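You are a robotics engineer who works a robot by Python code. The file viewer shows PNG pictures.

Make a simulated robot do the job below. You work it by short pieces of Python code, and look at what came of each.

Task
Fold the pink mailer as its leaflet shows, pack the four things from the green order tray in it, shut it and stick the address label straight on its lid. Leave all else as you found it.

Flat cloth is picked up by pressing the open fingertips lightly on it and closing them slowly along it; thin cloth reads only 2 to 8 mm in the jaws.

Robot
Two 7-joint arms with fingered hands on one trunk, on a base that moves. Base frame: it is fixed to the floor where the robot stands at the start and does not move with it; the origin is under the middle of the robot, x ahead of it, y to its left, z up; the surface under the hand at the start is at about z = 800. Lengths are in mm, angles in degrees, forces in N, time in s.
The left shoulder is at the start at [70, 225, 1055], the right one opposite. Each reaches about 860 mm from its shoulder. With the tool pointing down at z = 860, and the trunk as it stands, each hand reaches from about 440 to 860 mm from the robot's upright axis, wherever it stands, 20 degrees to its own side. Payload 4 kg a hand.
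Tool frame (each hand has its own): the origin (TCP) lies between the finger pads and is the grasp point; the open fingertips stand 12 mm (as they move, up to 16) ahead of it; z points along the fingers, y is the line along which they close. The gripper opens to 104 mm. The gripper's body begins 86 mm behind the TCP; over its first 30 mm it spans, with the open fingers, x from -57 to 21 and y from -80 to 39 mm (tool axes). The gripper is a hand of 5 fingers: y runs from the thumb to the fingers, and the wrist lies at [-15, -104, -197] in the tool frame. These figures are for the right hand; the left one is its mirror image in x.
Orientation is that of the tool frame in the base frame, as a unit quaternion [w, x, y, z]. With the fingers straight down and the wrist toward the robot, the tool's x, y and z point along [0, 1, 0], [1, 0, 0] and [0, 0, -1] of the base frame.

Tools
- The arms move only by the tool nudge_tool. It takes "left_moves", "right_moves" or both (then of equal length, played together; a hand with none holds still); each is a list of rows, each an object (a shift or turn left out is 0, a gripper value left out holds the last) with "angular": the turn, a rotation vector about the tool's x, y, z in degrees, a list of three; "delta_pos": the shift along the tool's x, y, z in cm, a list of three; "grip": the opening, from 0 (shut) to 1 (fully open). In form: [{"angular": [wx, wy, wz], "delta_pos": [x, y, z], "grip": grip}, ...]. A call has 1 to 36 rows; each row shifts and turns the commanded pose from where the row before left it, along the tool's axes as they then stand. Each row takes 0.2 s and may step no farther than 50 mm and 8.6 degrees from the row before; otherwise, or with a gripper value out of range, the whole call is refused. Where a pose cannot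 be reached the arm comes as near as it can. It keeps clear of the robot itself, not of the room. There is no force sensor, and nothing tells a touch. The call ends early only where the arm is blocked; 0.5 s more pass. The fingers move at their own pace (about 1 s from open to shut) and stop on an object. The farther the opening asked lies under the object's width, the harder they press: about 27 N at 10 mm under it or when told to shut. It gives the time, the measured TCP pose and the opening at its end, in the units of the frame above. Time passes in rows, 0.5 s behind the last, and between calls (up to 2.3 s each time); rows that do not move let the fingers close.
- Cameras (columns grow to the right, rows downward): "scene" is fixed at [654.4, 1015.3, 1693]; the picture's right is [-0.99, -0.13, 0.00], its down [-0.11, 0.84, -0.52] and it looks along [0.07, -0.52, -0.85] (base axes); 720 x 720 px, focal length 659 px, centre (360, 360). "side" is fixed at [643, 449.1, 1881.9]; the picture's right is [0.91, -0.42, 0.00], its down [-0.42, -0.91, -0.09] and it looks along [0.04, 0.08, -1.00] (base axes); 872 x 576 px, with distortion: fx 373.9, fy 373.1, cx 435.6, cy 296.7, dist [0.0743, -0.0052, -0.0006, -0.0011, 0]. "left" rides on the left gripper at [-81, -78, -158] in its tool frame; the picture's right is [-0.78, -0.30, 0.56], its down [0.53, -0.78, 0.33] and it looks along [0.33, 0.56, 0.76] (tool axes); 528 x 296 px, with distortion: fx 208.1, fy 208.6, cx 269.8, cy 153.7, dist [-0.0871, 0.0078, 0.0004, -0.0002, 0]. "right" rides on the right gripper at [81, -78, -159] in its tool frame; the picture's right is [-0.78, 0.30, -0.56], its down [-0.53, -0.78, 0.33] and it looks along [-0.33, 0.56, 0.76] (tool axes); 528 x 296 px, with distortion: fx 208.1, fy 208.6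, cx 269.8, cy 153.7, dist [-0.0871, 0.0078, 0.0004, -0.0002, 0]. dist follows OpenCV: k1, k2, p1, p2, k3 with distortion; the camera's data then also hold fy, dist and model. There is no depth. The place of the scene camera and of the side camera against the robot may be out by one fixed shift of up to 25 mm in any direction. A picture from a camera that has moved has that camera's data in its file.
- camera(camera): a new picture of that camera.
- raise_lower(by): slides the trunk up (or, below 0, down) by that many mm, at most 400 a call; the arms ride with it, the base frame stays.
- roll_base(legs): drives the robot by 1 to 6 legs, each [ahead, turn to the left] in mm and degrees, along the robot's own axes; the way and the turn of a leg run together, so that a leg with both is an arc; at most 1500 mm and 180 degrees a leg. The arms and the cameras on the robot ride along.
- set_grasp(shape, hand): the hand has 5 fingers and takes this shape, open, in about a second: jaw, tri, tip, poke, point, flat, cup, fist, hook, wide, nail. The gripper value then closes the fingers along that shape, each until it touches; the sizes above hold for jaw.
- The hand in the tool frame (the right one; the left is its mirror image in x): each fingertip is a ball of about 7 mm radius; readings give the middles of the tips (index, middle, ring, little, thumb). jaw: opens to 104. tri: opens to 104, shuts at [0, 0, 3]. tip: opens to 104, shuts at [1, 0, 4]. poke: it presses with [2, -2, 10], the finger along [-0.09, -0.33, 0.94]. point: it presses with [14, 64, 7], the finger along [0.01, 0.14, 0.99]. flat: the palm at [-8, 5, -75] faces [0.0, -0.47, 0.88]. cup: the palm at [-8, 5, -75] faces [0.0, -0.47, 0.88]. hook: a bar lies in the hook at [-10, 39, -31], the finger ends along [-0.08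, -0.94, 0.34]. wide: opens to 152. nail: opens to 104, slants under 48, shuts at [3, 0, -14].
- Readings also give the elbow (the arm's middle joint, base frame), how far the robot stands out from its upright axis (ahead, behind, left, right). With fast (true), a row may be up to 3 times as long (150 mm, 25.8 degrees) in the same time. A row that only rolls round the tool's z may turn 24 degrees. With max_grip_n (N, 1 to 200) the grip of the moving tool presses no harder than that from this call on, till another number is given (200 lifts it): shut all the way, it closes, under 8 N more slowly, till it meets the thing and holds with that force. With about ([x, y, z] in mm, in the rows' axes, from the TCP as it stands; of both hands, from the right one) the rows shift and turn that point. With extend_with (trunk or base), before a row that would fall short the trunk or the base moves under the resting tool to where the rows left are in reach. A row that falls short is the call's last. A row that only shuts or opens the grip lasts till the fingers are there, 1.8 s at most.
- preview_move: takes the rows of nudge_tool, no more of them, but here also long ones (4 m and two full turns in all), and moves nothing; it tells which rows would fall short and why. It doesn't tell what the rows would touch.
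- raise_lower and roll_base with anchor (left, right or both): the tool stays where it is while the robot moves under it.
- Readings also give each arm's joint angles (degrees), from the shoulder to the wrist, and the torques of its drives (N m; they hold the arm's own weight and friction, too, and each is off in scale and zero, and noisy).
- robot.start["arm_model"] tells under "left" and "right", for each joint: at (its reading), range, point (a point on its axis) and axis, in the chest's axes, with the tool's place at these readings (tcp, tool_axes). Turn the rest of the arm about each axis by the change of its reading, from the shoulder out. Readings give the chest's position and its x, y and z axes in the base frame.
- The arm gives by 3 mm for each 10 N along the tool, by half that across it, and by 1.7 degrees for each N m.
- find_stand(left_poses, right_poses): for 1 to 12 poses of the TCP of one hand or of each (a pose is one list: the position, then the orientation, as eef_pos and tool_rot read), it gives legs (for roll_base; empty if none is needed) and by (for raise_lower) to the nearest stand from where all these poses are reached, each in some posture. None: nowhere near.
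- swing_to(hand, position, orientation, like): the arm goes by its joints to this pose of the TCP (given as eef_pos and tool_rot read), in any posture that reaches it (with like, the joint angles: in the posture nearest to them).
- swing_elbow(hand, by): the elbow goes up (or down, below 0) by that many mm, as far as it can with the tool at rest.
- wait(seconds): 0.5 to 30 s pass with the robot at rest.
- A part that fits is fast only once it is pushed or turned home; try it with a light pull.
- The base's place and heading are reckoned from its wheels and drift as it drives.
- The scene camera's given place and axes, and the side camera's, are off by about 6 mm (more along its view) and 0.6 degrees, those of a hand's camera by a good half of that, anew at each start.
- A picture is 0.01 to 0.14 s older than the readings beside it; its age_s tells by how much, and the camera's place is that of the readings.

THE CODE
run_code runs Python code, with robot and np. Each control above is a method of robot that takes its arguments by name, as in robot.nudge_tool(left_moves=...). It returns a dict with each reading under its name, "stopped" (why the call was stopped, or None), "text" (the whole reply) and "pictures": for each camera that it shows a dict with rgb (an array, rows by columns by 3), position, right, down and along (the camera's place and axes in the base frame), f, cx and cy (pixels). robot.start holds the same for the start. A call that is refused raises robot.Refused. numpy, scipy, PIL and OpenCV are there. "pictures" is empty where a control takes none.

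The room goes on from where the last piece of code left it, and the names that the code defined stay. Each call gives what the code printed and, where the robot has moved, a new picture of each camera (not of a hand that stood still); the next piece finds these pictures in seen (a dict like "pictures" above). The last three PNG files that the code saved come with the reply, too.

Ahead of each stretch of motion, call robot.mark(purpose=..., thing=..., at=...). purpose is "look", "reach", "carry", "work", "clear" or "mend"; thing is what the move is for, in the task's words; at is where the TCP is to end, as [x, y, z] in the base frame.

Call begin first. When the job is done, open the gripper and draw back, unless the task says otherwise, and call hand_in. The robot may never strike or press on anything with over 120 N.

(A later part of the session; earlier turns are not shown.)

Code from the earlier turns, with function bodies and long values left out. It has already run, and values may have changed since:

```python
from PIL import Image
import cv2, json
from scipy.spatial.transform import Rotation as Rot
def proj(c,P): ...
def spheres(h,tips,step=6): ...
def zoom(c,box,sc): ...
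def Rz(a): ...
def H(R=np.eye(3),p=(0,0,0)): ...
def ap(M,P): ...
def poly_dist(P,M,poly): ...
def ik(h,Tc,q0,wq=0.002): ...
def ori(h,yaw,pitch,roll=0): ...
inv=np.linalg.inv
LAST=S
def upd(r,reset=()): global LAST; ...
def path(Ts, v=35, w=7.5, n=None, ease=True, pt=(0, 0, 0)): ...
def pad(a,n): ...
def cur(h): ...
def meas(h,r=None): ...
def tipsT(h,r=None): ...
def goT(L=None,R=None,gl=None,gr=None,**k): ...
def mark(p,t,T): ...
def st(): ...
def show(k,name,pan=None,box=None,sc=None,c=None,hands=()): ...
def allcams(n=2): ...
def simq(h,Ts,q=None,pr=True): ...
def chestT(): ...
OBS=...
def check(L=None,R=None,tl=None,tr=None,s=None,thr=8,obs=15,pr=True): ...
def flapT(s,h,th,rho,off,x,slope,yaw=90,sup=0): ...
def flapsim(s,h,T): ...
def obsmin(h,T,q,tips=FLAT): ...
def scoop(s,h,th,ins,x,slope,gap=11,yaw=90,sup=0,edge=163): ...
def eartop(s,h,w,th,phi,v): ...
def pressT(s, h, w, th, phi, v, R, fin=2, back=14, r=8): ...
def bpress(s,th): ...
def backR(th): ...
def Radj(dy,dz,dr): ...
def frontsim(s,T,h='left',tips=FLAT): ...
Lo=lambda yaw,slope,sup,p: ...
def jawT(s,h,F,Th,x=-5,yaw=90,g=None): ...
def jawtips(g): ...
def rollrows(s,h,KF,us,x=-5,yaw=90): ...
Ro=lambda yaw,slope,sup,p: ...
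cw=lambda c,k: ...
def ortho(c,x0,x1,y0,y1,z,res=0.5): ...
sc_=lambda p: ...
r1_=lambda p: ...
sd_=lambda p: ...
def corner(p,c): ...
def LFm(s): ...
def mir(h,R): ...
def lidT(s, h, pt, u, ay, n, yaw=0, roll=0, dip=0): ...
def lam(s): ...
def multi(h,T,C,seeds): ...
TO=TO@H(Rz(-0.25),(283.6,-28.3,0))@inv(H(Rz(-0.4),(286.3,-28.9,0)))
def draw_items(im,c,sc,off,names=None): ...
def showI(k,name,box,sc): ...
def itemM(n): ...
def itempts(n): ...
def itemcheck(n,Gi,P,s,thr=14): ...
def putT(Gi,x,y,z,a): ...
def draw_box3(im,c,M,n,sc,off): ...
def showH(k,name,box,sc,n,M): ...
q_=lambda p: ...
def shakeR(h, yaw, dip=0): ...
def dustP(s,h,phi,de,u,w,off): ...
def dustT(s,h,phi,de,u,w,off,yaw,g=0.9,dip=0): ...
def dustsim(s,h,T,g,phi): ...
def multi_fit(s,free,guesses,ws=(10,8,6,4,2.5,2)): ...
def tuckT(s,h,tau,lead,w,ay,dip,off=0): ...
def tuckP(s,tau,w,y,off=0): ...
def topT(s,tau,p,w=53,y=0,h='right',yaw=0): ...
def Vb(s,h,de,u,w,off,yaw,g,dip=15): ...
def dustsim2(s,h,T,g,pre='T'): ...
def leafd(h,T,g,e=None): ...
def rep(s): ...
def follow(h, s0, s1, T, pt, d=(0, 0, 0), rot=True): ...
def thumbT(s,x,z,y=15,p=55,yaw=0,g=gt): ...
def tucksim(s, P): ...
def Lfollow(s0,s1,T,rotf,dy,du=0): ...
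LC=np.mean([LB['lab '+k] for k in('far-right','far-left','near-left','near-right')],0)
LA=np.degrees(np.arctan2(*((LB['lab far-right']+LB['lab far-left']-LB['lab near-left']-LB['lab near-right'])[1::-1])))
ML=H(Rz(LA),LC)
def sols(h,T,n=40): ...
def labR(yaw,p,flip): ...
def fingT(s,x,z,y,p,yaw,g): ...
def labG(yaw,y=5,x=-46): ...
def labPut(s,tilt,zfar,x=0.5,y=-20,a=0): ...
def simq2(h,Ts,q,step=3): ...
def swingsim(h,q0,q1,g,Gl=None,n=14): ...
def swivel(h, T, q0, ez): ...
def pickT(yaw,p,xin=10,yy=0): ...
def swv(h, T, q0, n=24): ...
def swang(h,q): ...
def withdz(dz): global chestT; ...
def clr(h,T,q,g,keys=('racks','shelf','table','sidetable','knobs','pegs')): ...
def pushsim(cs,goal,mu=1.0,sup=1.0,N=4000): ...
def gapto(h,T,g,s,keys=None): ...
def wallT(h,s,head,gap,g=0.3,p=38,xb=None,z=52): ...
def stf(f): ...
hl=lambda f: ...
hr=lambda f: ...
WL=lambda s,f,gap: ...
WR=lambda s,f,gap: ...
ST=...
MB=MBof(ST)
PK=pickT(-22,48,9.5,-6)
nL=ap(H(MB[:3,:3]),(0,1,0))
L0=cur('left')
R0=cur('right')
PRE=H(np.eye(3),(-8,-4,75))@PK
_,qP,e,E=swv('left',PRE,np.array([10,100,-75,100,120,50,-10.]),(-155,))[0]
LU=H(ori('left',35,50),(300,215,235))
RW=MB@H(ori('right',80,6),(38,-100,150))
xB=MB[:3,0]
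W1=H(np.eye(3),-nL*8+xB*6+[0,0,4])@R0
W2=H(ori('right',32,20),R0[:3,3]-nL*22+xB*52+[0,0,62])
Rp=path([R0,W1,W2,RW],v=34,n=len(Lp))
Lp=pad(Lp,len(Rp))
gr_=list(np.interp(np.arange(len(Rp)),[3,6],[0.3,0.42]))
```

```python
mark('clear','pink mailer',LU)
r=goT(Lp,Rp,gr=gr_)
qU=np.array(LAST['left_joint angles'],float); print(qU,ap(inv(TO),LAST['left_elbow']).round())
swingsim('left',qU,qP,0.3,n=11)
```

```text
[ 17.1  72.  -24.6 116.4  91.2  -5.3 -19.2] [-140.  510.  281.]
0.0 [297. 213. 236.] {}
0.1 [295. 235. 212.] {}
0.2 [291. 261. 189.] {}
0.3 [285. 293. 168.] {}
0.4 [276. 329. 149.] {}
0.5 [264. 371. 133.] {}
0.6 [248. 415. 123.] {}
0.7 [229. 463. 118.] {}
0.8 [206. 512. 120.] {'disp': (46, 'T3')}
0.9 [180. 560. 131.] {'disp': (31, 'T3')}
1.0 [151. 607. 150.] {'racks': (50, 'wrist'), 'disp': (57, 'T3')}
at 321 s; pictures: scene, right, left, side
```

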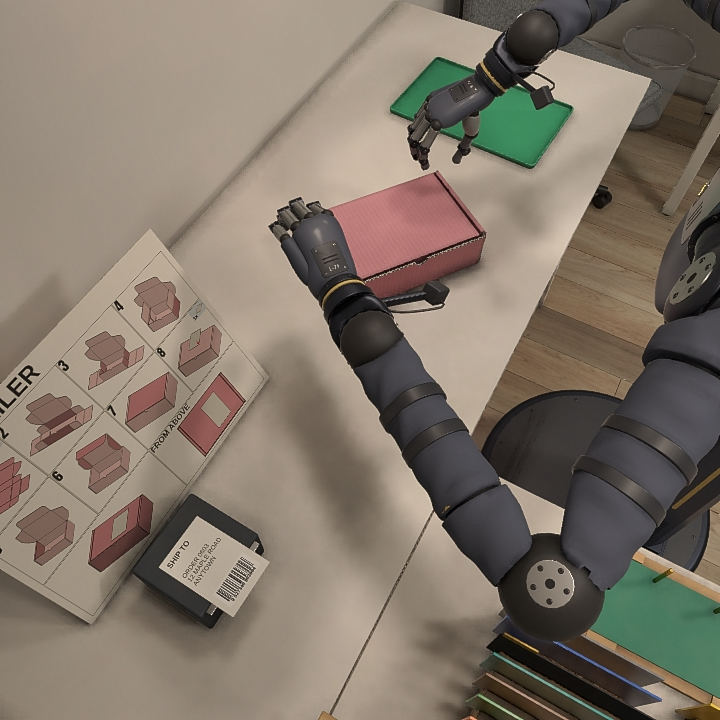

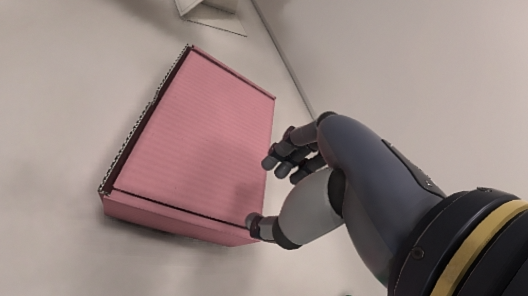

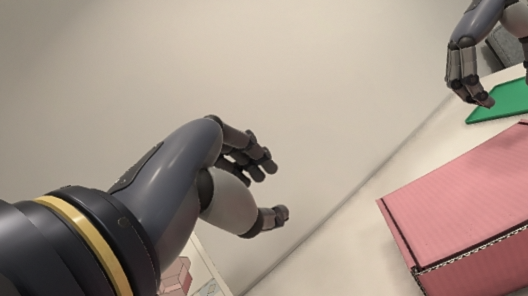

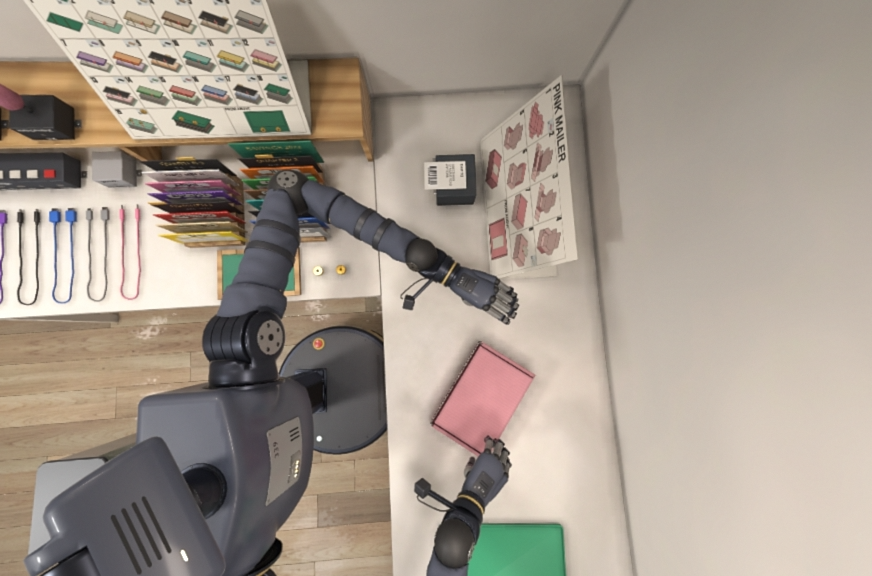

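```python
Tb=TO@PRE; qx=Rot.from_matrix(Tb[:3,:3]).as_quat()
mark('reach','address label',PK)
r=upd(robot.swing_to(hand='left',position=[float(x) for x in Tb[:3,3]],orientation=[float(qx[3]),float(qx[0]),float(qx[1]),float(qx[2])],like=[float(x) for x in qP]),reset=('left',))
print(r['text'][:600]); print(meas('left')[:3,3].round(1),LAST['left_joint angles'],ap(inv(TO),LAST['left_elbow']).round(),swang('left',LAST['left_joint angles']),chestT()[:3,3])
K=allcams(3)
def drawlab(k,name,M,box,sc,c=None,extra=None):
    c=c or K[k]; im=zoom(c,box,sc); cs=np.array([(-57.5,-38.5,0),(57.5,-38.5,0),(57.5,38.5,0),(-57.5,38.5,0)])
    for i in range(4):
        P=ap(M,cs[i]+np.linspace(0,1,12)[:,None]*(cs[(i+1)%4]-cs[i])); uv=(proj(c,P)+0.5-box[:2])*sc
        for u in uv: cv2.circle(im,(int(u[0]),int(u[1])),2,(0,255,0),-1)
    if name: Image.fromarray(im).save(name)
    return im
drawlab('left','a.png',ML,(120,60,460,296),3.5); drawlab('scene','b.png',ML,(110,420,560,720),2.5); drawlab('side','c.png',ML,(220,80,520,300),3.5);
```

```text
time: 322.8
left_eef_pos: [789.2, 860.6, 950.1]
left_tool_rot: [0.291, 0.652, 0.64, 0.284]
left_gripper_width: 30.0
left_shape: jaw
left_fingertips: [[-5.9, 23.1, 3.7], [11.5, 22.9, 4.2], [27.7, 23.4, -0.7], [43.1, 25.3, -12.7], [0.3, -23.8, 2.6]]
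left_joint angles: [2.9, 111.2, -67.4, 106.0, 119.5, 60.7, -5.5]
left_joint torques: [6.92, 20.7, 4.94, -0.89, -0.24, 1.08, -0.17]
left_elbow: [435.9, 894.1, 1282.6]
right_eef_pos: [614.9, 167.6, 949.6]
right_tool_rot: [0.032, 0.55, 0.834, 0.043]
right_gripper_width: 41.7
right_shape: jaw
right_fingertips: [[7.0, 28.7, 4.2], [-11.3, 28.3, 4.1], [-27.
[151.1 607.6 150.3] [2.9, 111.2, -67.4, 106.0, 119.5, 60.7, -5.5] [-191.  511.  483.] -153.46768113280905 [-268.72871621  -27.92636207  382.2       ]
at 323 s; pictures: scene, left, side, a.png, b.png, c.png
```

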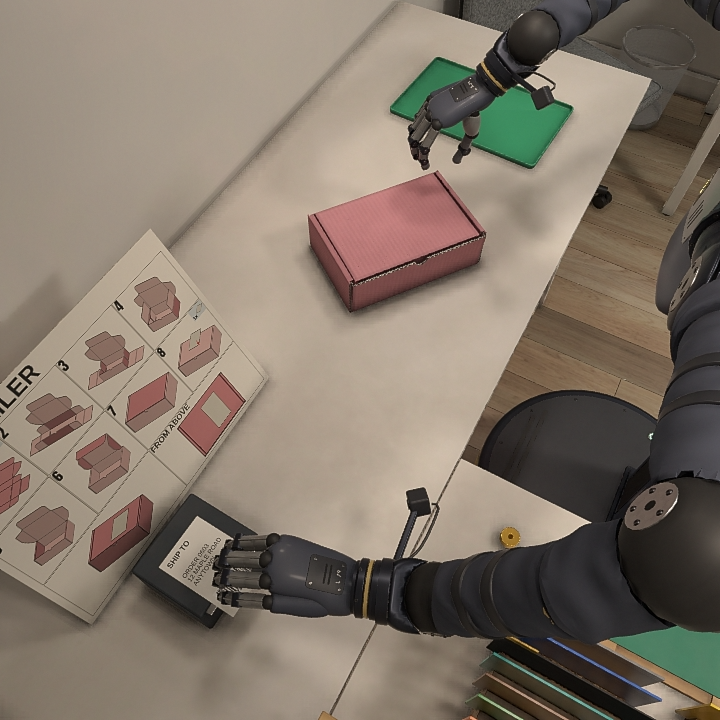

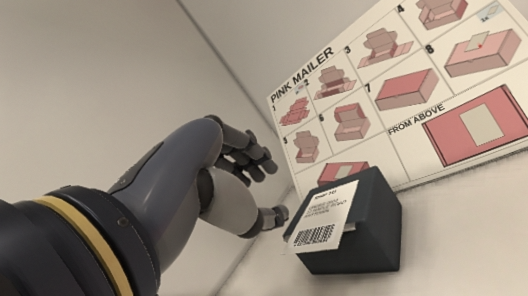

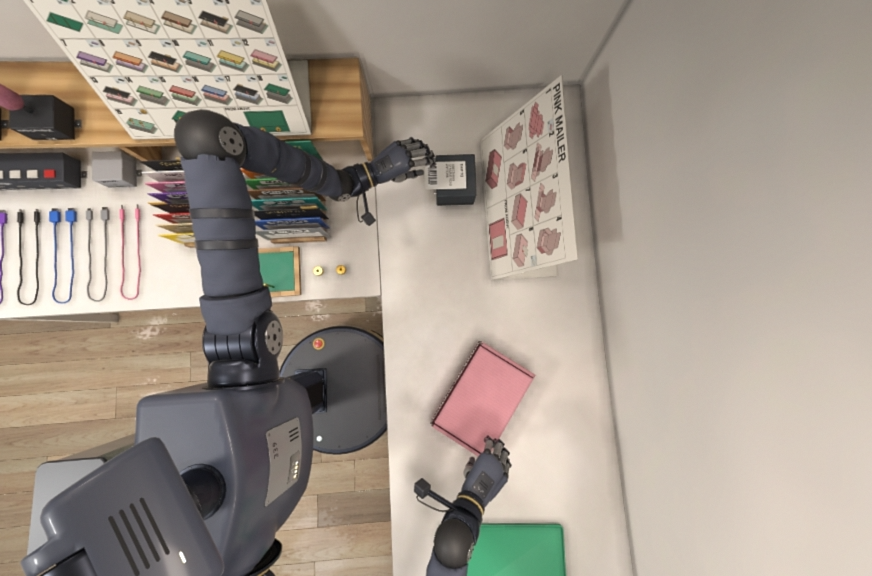

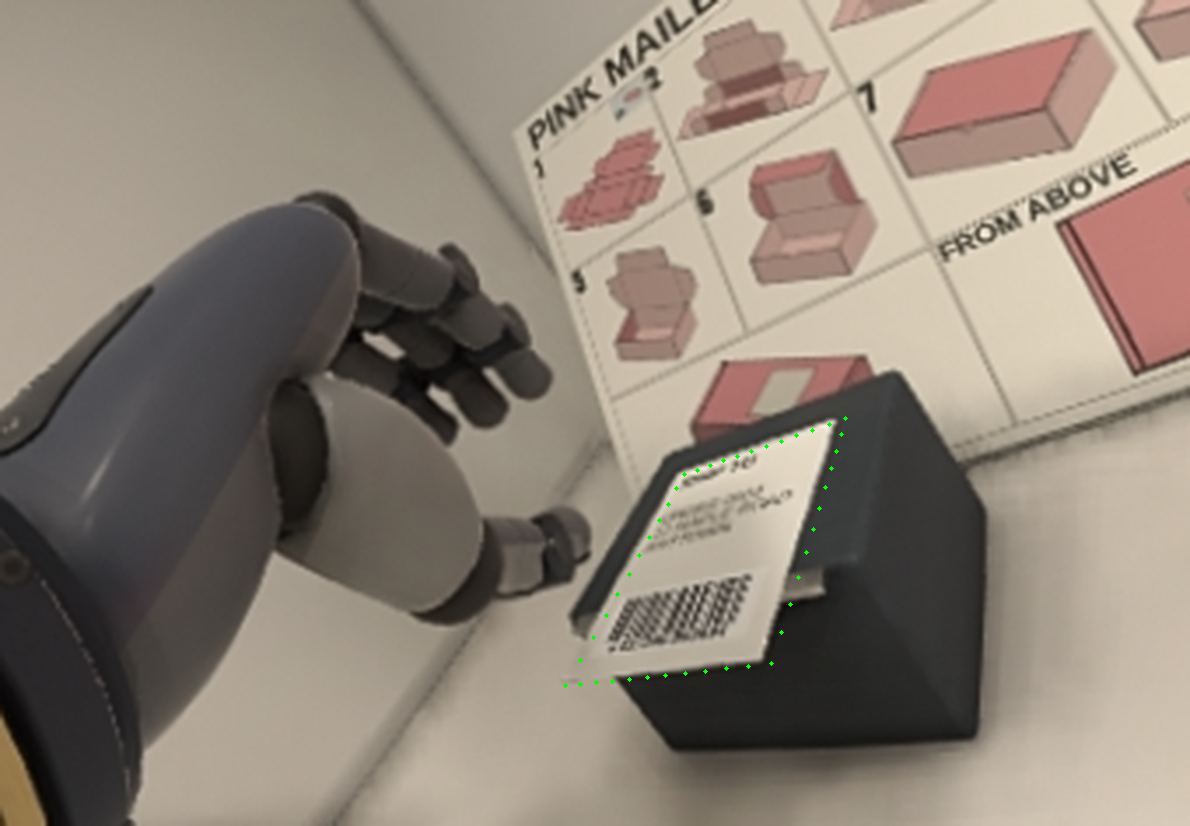

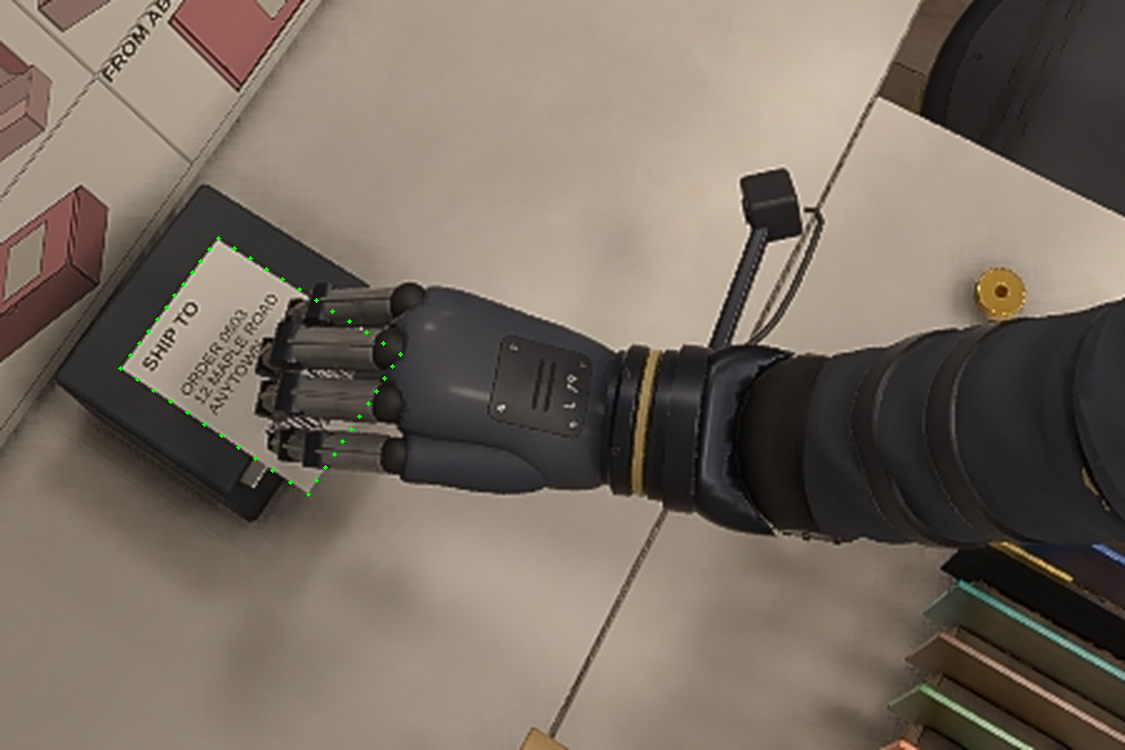

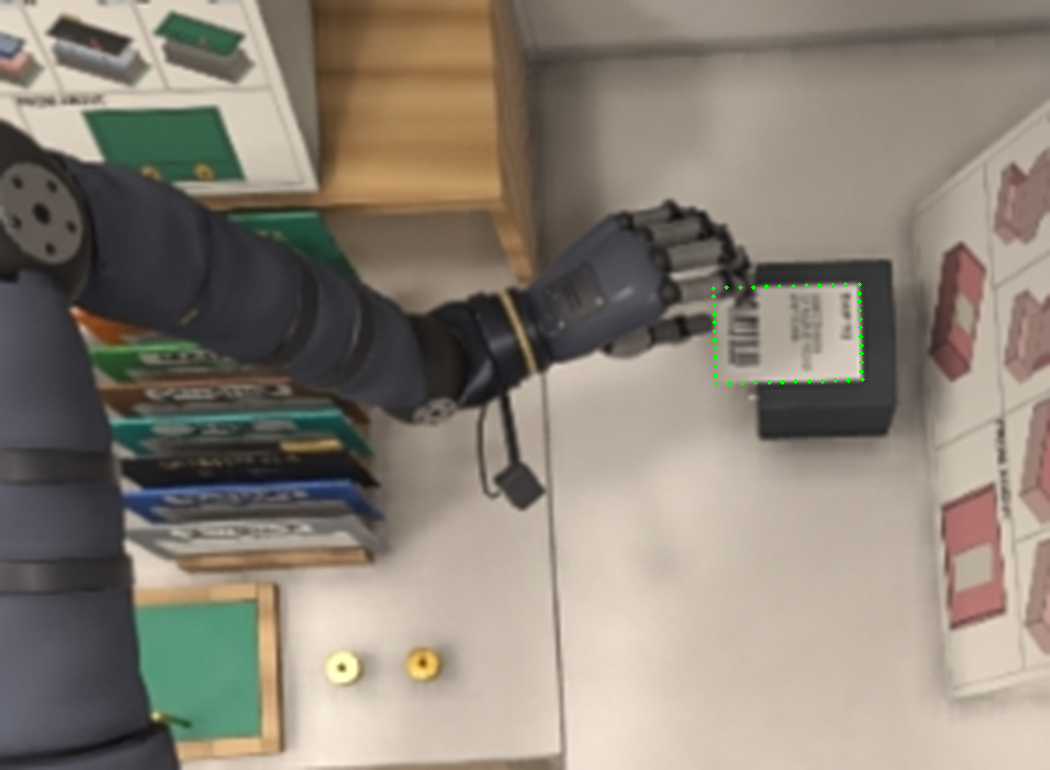

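```python
from scipy.optimize import least_squares
cs4=np.array([(-57.5,-38.5,0),(57.5,-38.5,0),(57.5,38.5,0),(-57.5,38.5,0)])
uv=np.array([(763,660),(836,420),(678,470),(560,681)])/3.5+[120,60]-0.5
f=lambda x:np.r_[(proj(K['left'],ap(H(Rz(x[3]),x[:3]),cs4))-uv).ravel(),0.05*(x[:3]-LC),0.5*(x[3]-LA)]
s=least_squares(f,np.r_[LC,LA]); print(s.x.round(1),s.fun.round(1))
f2=lambda x:np.r_[(proj(K['left'],ap(H(Rz(x[2]),(x[0],x[1],74.2)),cs4))-uv).ravel()]
s_=least_squares(f2,np.r_[LC[:2],LA]); print(s_.x.round(1),s_.fun.round(1))
Image.fromarray(zoom(K['left'],(370,0,528,190),6)).save('a.png')
Image.fromarray(zoom(K['left'],(270,150,420,290),7)).save('b.png')
```

```text
[204.7 617.4  74.9  -1.9] [-0.4 -0.4  0.4 -0.6  0.2  1.   0.   0.3  0.1  0.2  0.   0.1]
[205.5 618.1  -1.9] [-0.5 -0.4  0.3 -0.3  0.3  1.1  0.3  0.2]
at 323 s; pictures: a.png, b.png
```

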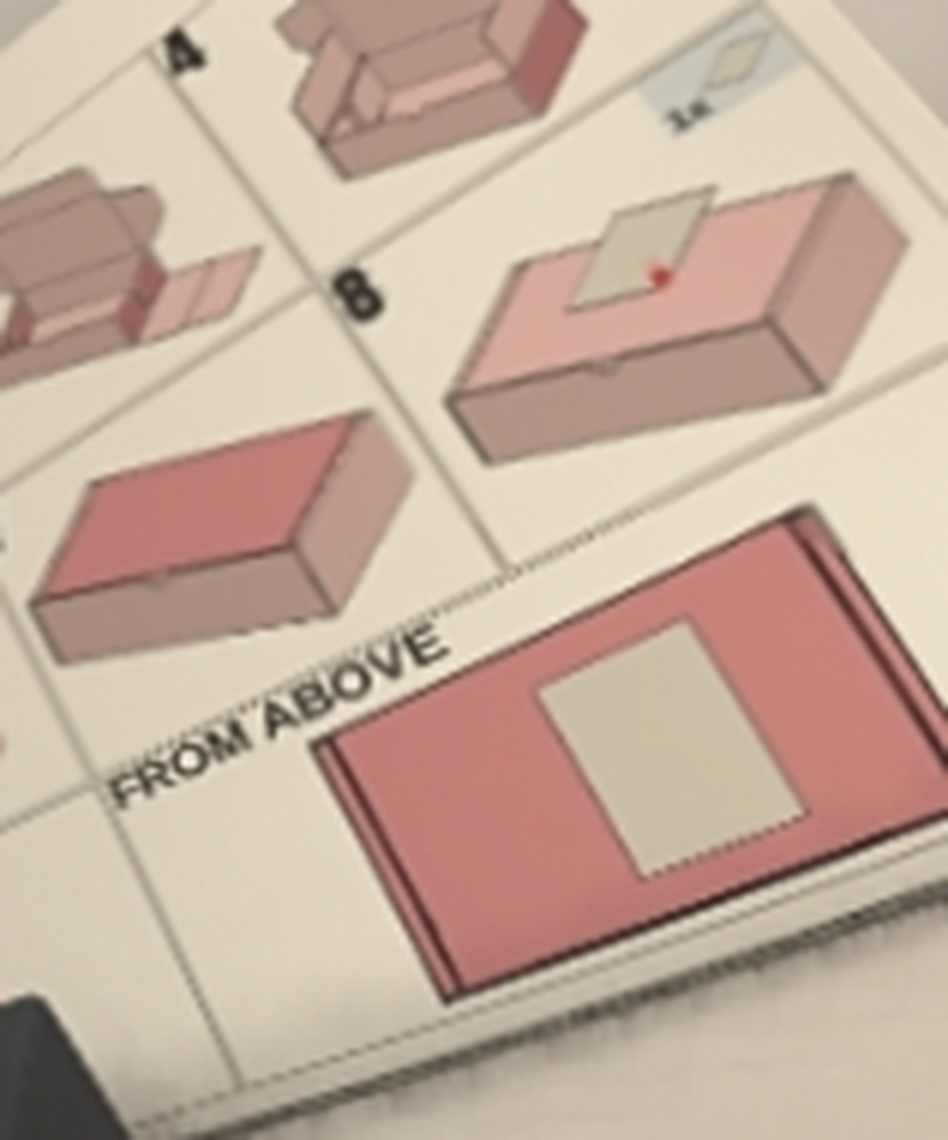

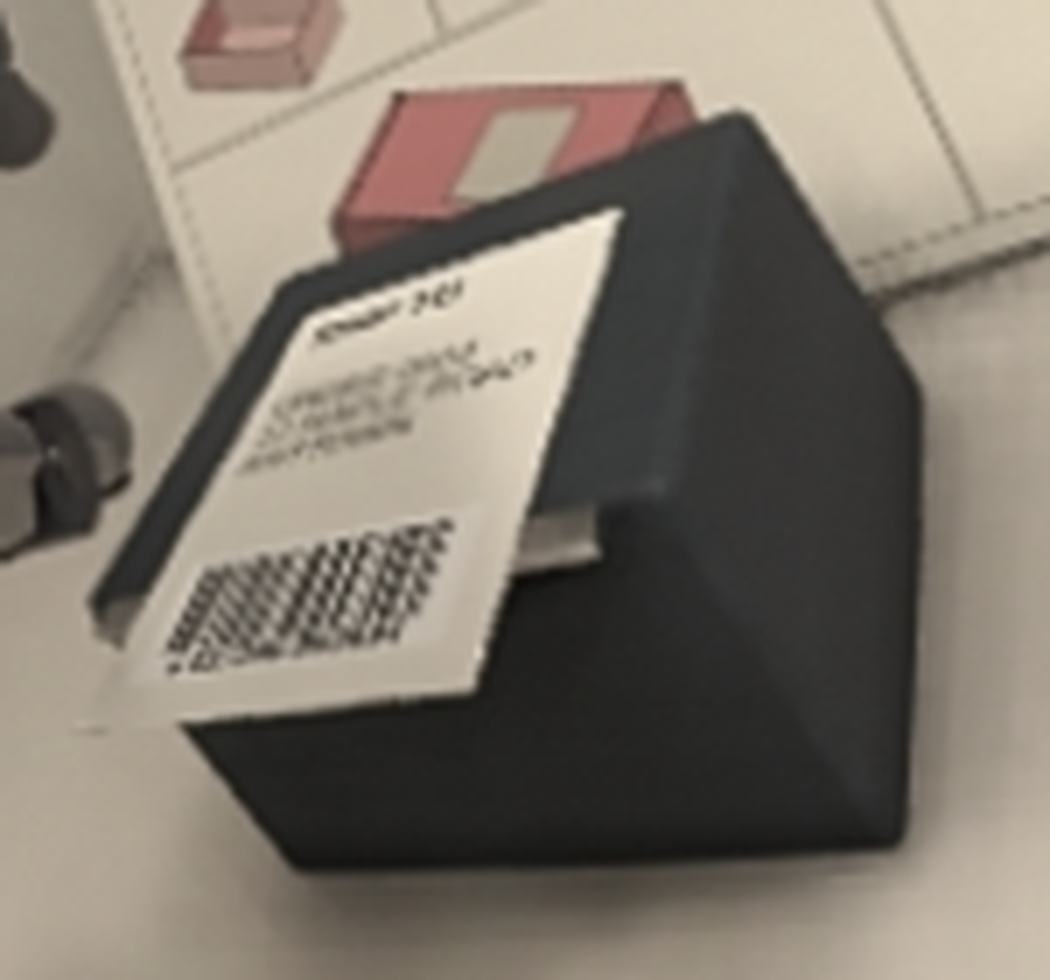

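```python
LC=np.array([205.0,617.6,74.7]); LA=-1.9; ML=H(Rz(LA),LC)
PK=pickT(-22,48,9.5,-6); print(PK[:3,3].round(1))
Lp=path([cur('left'),H(np.eye(3),(-6,-2.5,32))@PK,PK],v=14); print(len(Lp))
q=np.array(LAST['left_joint angles'],float); C=chestT(); rect=cs4[:,:2]
for i,T in enumerate(Lp):
    g=min(0.8,0.3+0.15*(i+1)); sp,tag=spheres('left',jawtips(g),4); d=poly_dist(ap(T,sp[:,:3]),ML,rect)-sp[:,3]; q=ik('left',inv(C)@T,q)[0]
    print(T[:3,3].round(),round(d.min()),tag[d.argmin()],clr('left',T,q,g,('racks','disp','table')))
```

```text
[160.7 614.6  76.3]
7
[151. 608. 144.] 38 T3 {'racks': (47, 'wrist'), 'disp': (50, 'T3'), 'table': (111, 'T3')}
[152. 610. 131.] 23 T3 {'racks': (41, 'wrist'), 'disp': (40, 'T3'), 'table': (93, 'T3')}
[153. 611. 119.] 14 T3 {'racks': (36, 'wrist'), 'disp': (37, 'T3'), 'table': (75, 'T3')}
[155. 612. 106.] 14 T3 {'racks': (33, 'fore'), 'disp': (36, 'T3'), 'table': (60, 'T3')}
[157. 613.  94.] 19 T3 {'racks': (29, 'fore'), 'disp': (34, 'T3'), 'table': (48, 'T3')}
[160. 614.  81.] 27 T3 {'racks': (25, 'fore'), 'disp': (32, 'T3'), 'table': (35, 'T3')}
[161. 615.  76.] 27 M3 {'racks': (24, 'fore'), 'disp': (29, 'M3'), 'table': (30, 'T3')}
at 323 s; pictures: none, as the robot has not moved
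```

```python
mark('reach','address label',PK)
r=goT(Lp,gl=[0.72]*len(Lp))
q=np.array(LAST['left_joint angles'],float); print(meas('left')[:3,3].round(1),q,ap(inv(TO),LAST['left_elbow']).round(),swang('left',q),clr('left',meas('left'),q,0.72))
K=allcams(3); print(tipsT('left').round(1))
drawlab('left','a.png',ML,(150,60,420,260),4.4); drawlab('scene','b.png',ML,(110,420,560,720),2.5); drawlab('side','c.png',ML,(220,80,520,300),3.5);
```

```text
[161.1 613.6  75.9] [  2.   97.8 -66.   95.  115.7  60.   -7.8] [-183.  524.  407.] -148.83406971660764 {'racks': (24, 'fore'), 'shelf': (71, 'wrist'), 'table': (33, 'T3'), 'sidetable': (80, 'wrist'), 'knobs': (143, 'cam'), 'pegs': (271, 'fore')}
[[194.2 619.1 106.1]
 [188.8 635.5 105.8]
 [180.8 649.2 109.6]
 [165.2 661.3 118.9]
 [134.6 605.2  41.2]]
at 325 s; pictures: scene, left, side, a.png, b.png, c.png
```

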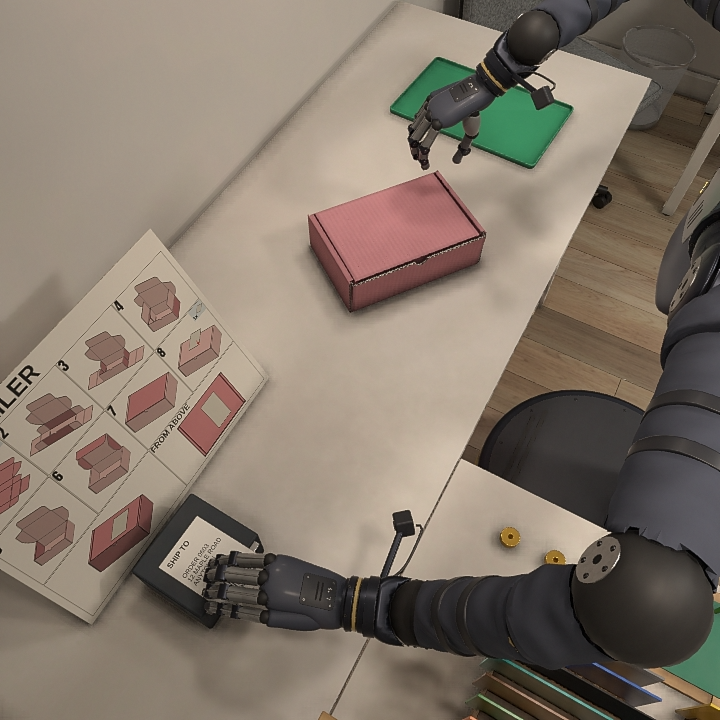

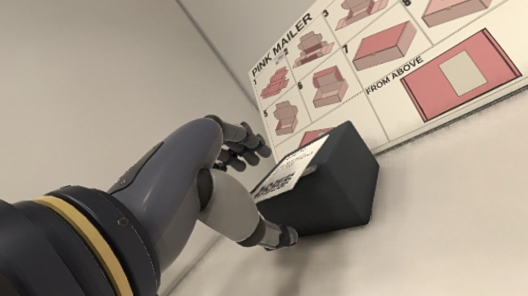

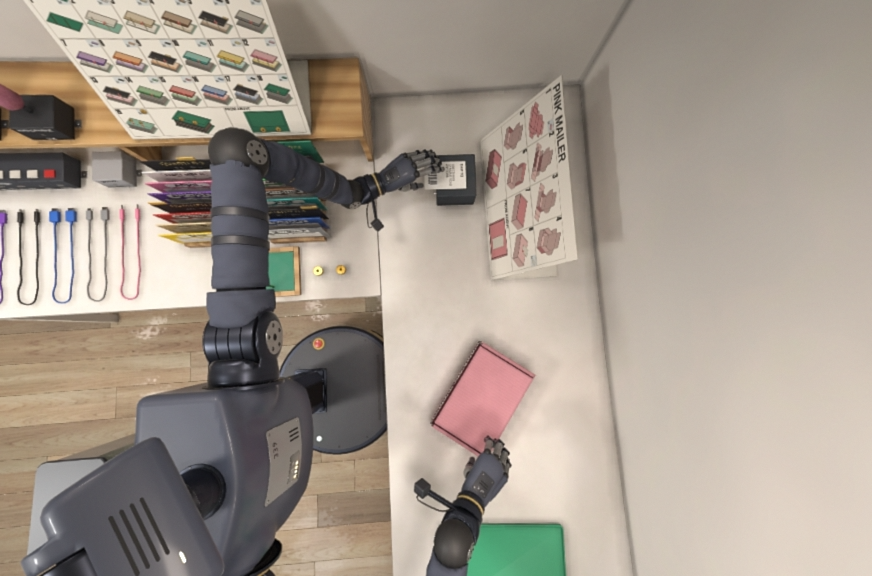

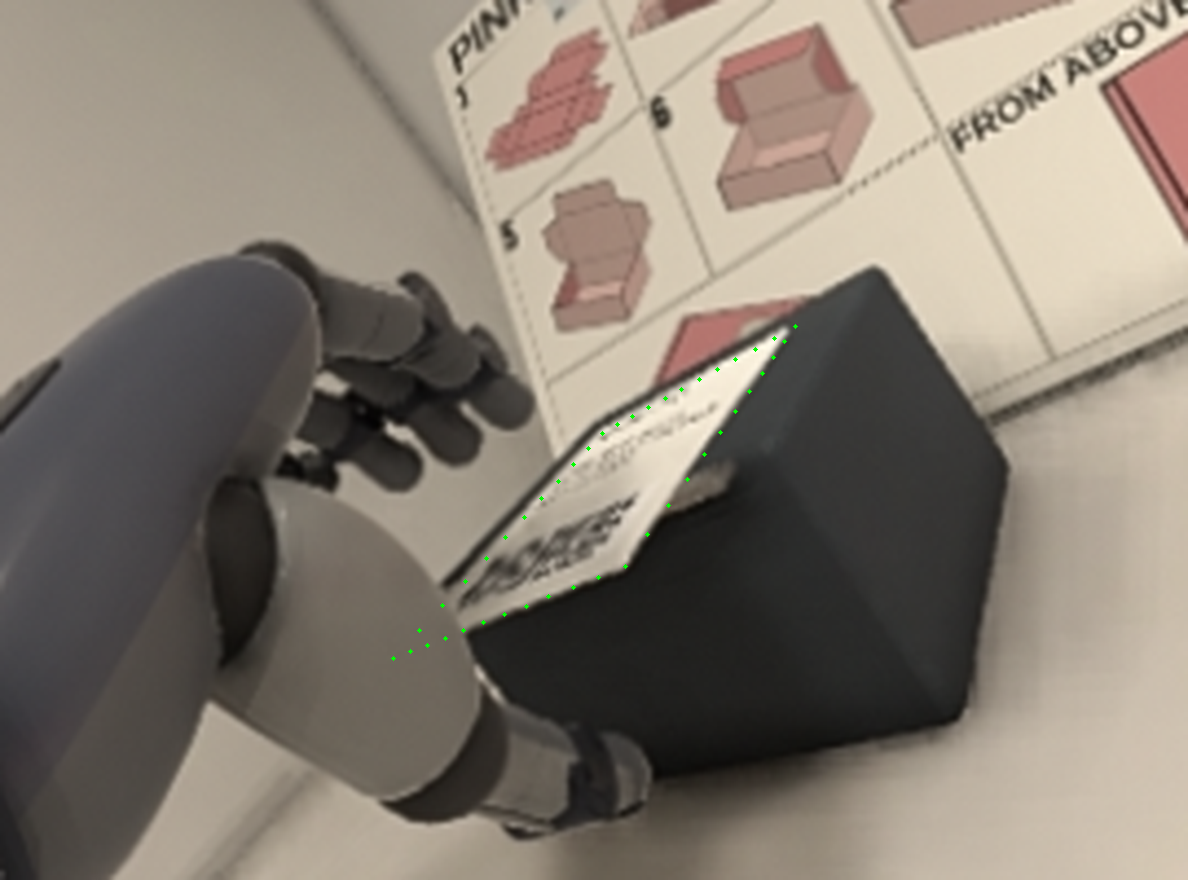

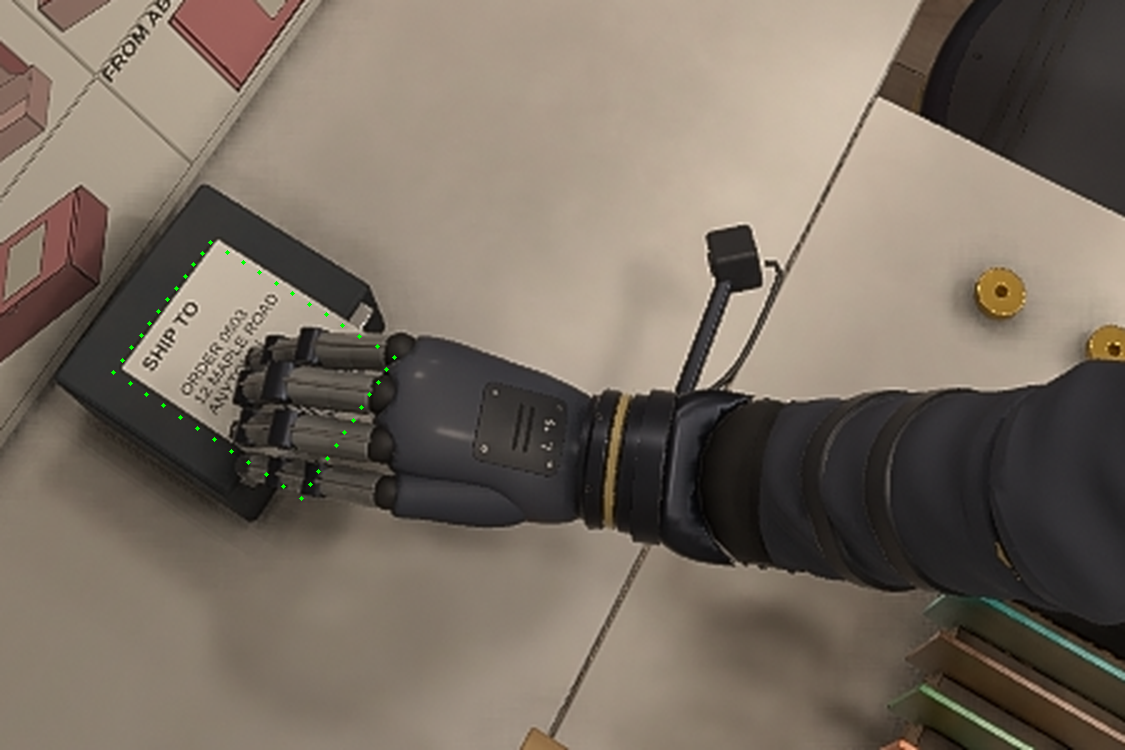

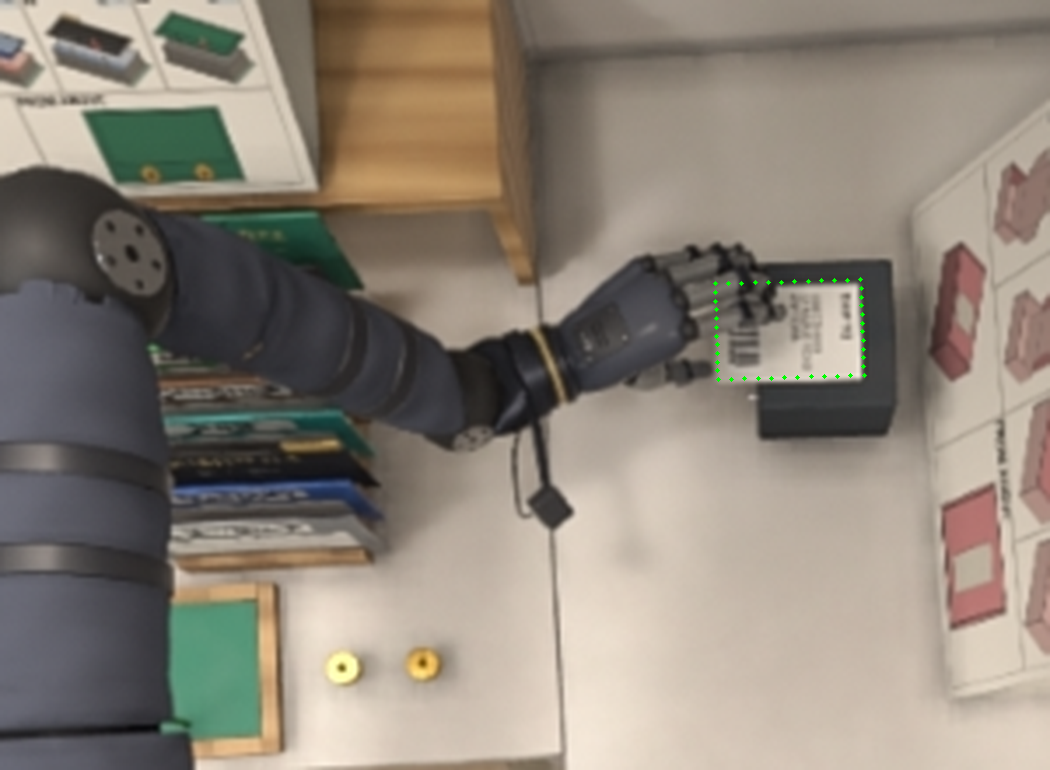

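```python
PK2=H(np.eye(3),(2.2,0.8,-0.5))@PK
mark('reach','address label',PK2)
r=goT([PK2,PK2],gl=[0.3,0.0],max_grip_n=9)
print(LAST['left_gripper_width'],LAST['left_fingertips'],meas('left')[:3,3].round(1))
K=allcams(3); print(tipsT('left').round(1))
drawlab('left','a.png',ML,(190,90,400,240),5.5); drawlab('scene','b.png',ML,(120,470,340,650),5); drawlab('side','c.png',ML,(380,130,500,220),9);
```

```text
4.5 [[-6.0, 7.9, 4.6], [11.5, 10.2, 3.4], [28.3, 6.7, 1.1], [42.4, 5.2, -12.2], [0.3, -11.4, 3.3]] [162.3 613.7  79.1]
[[172.5 611.   81.9]
 [167.2 627.6  84.5]
 [157.7 642.1  83.5]
 [142.6 651.6  91.3]
 [157.4 612.3  68.4]]
at 328 s; pictures: scene, left, side, a.png, b.png, c.png
```

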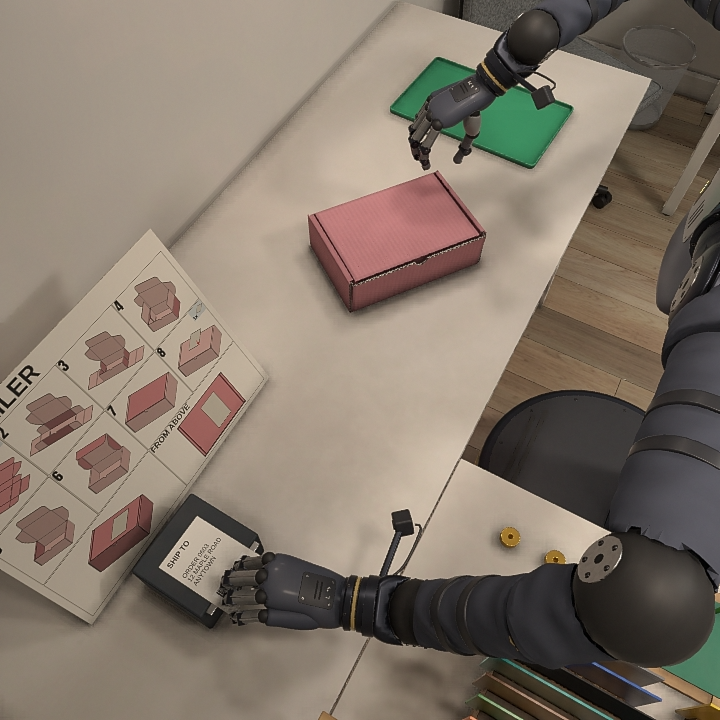

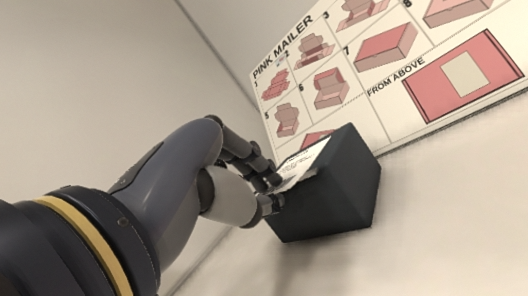

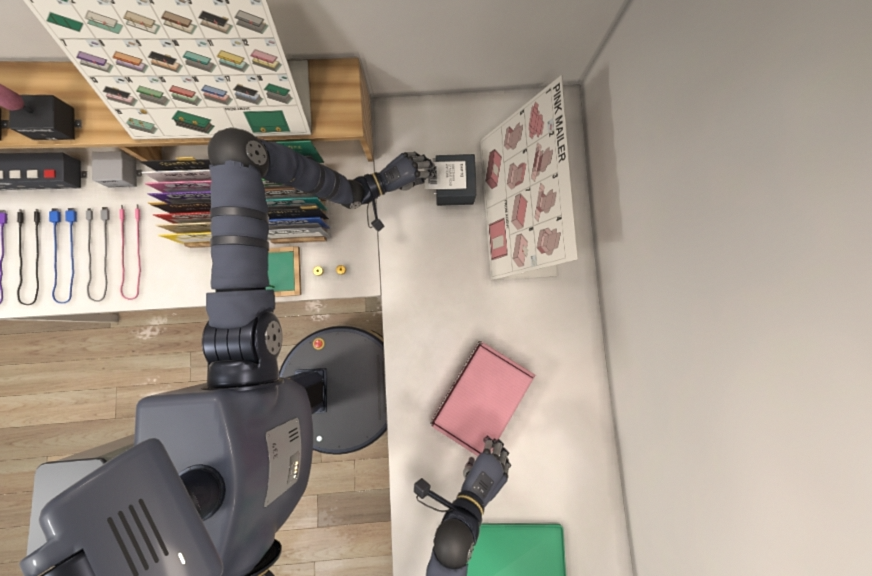

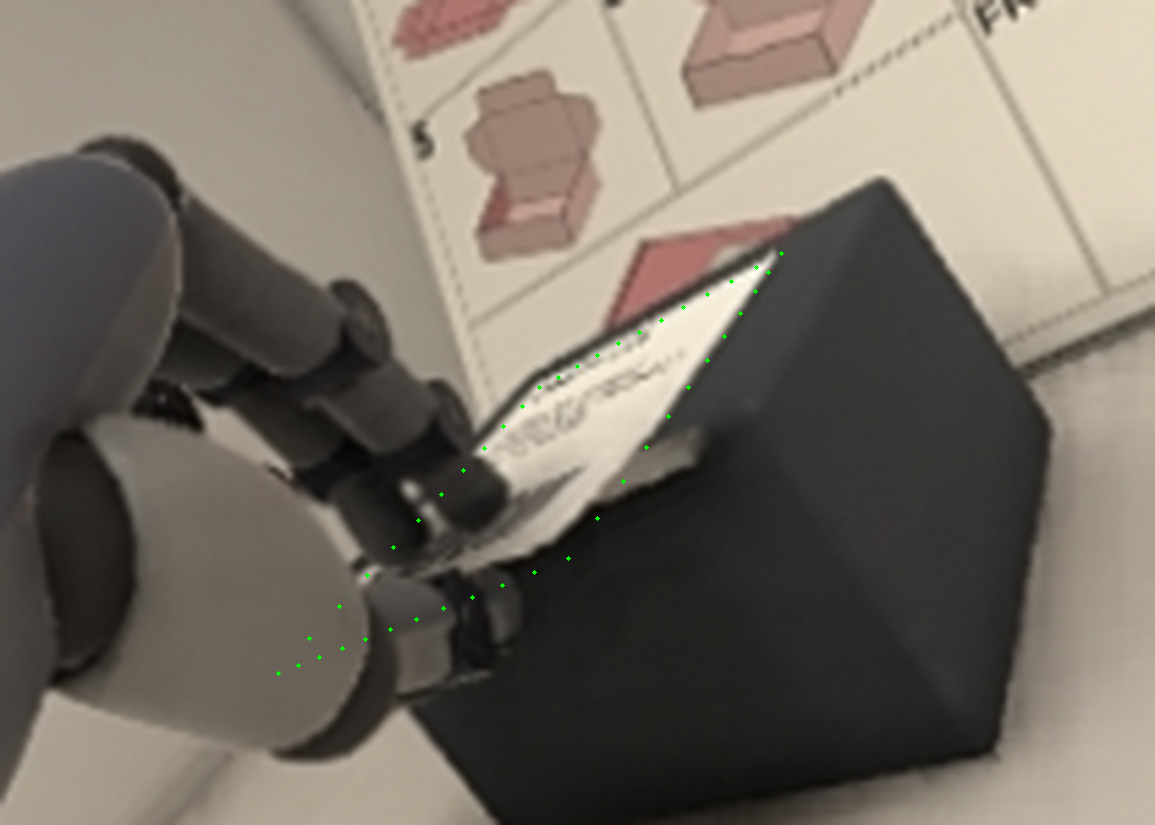

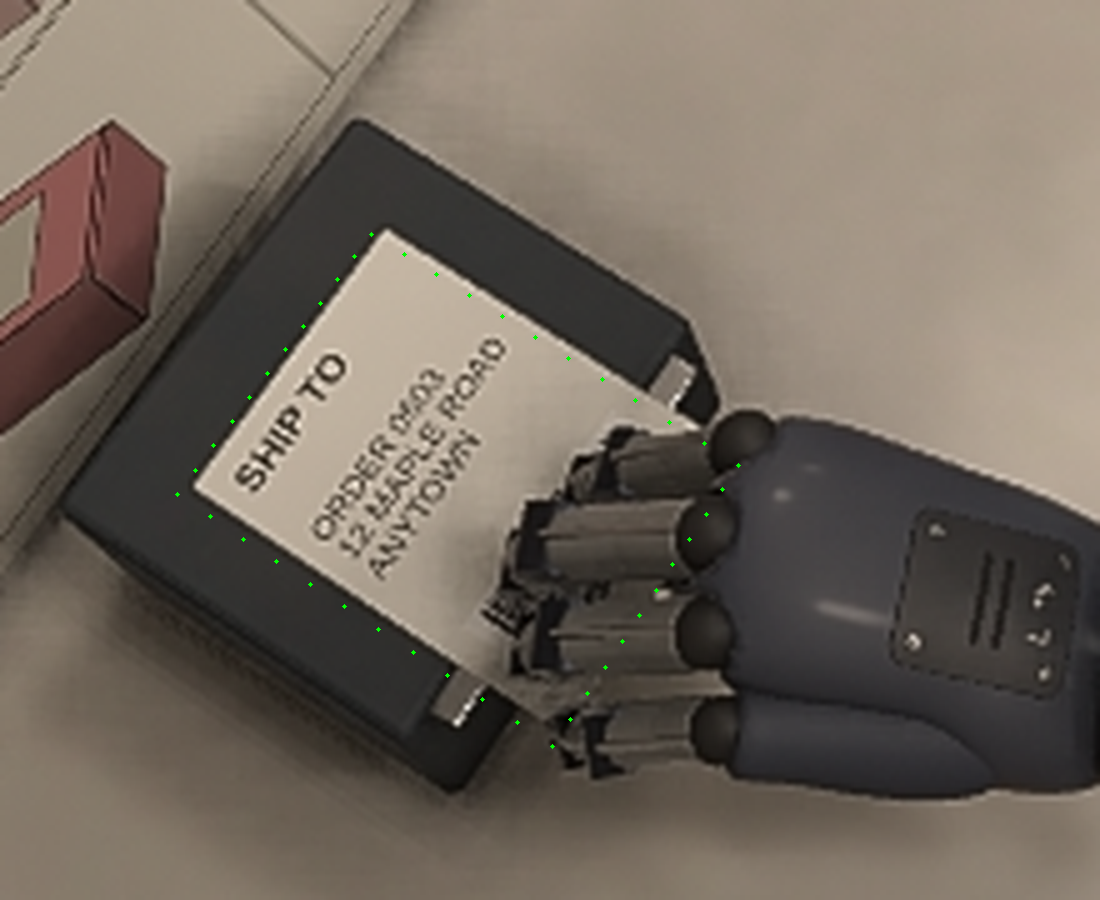

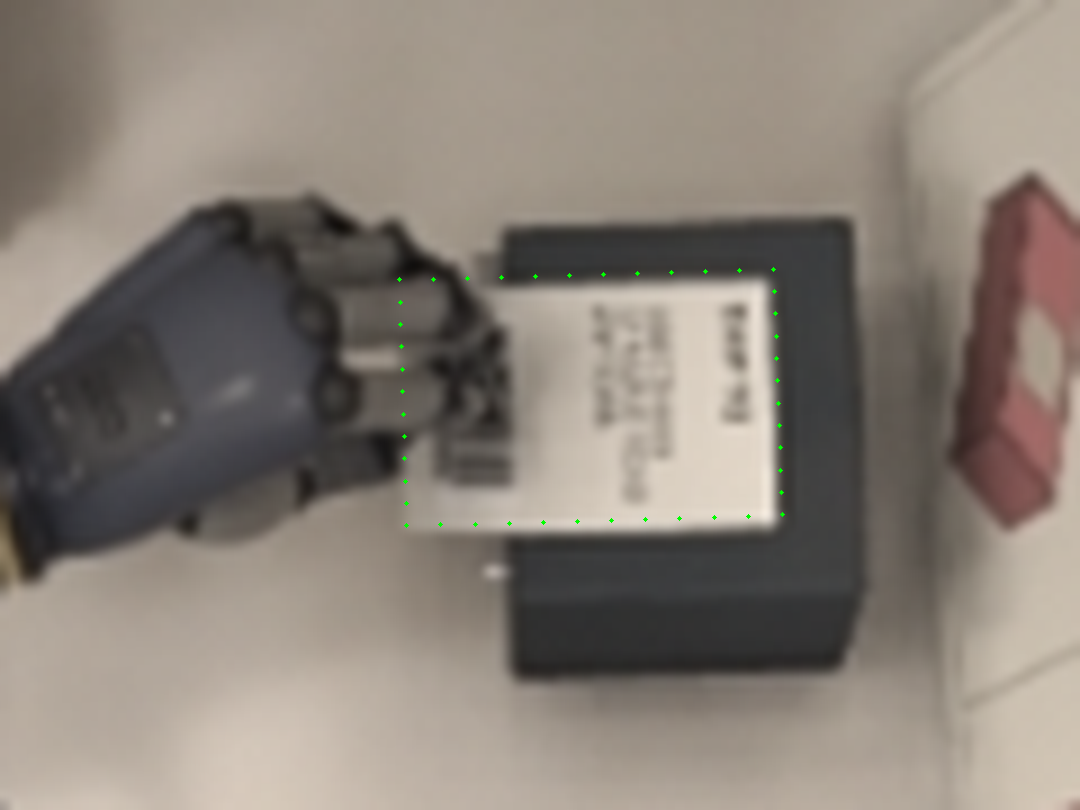

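```python
Lp=path([PK2,H(np.eye(3),(7,0,25))@PK2,H(np.eye(3),(22,-1,66))@PK2,H(np.eye(3),(24,-3,92))@PK2],v=11); print(len(Lp))
mark('work','address label',Lp[-1])
r=goT(Lp)
print(LAST['left_gripper_width'],LAST['left_fingertips'],meas('left')[:3,3].round(1),LAST['left_joint angles'])
K=allcams(3)
show('left','a.png',box=(190,90,420,296),sc=5,c=K['left']); show('scene','b.png',box=(110,460,340,660),sc=5,c=K['scene']); show('side','c.png',box=(380,120,500,220),sc=9,c=K['side']);
```

```text
10
2.3 [[-6.3, 4.1, 3.4], [10.1, 6.3, 3.1], [26.8, 4.3, 0.1], [42.8, 4.1, -11.7], [0.3, -5.6, 2.3]] [187.5 610.5 169.1] [4.1, 110.5, -61.0, 103.9, 122.4, 53.3, -8.6]
at 330 s; pictures: scene, left, side, a.png, b.png, c.png
```

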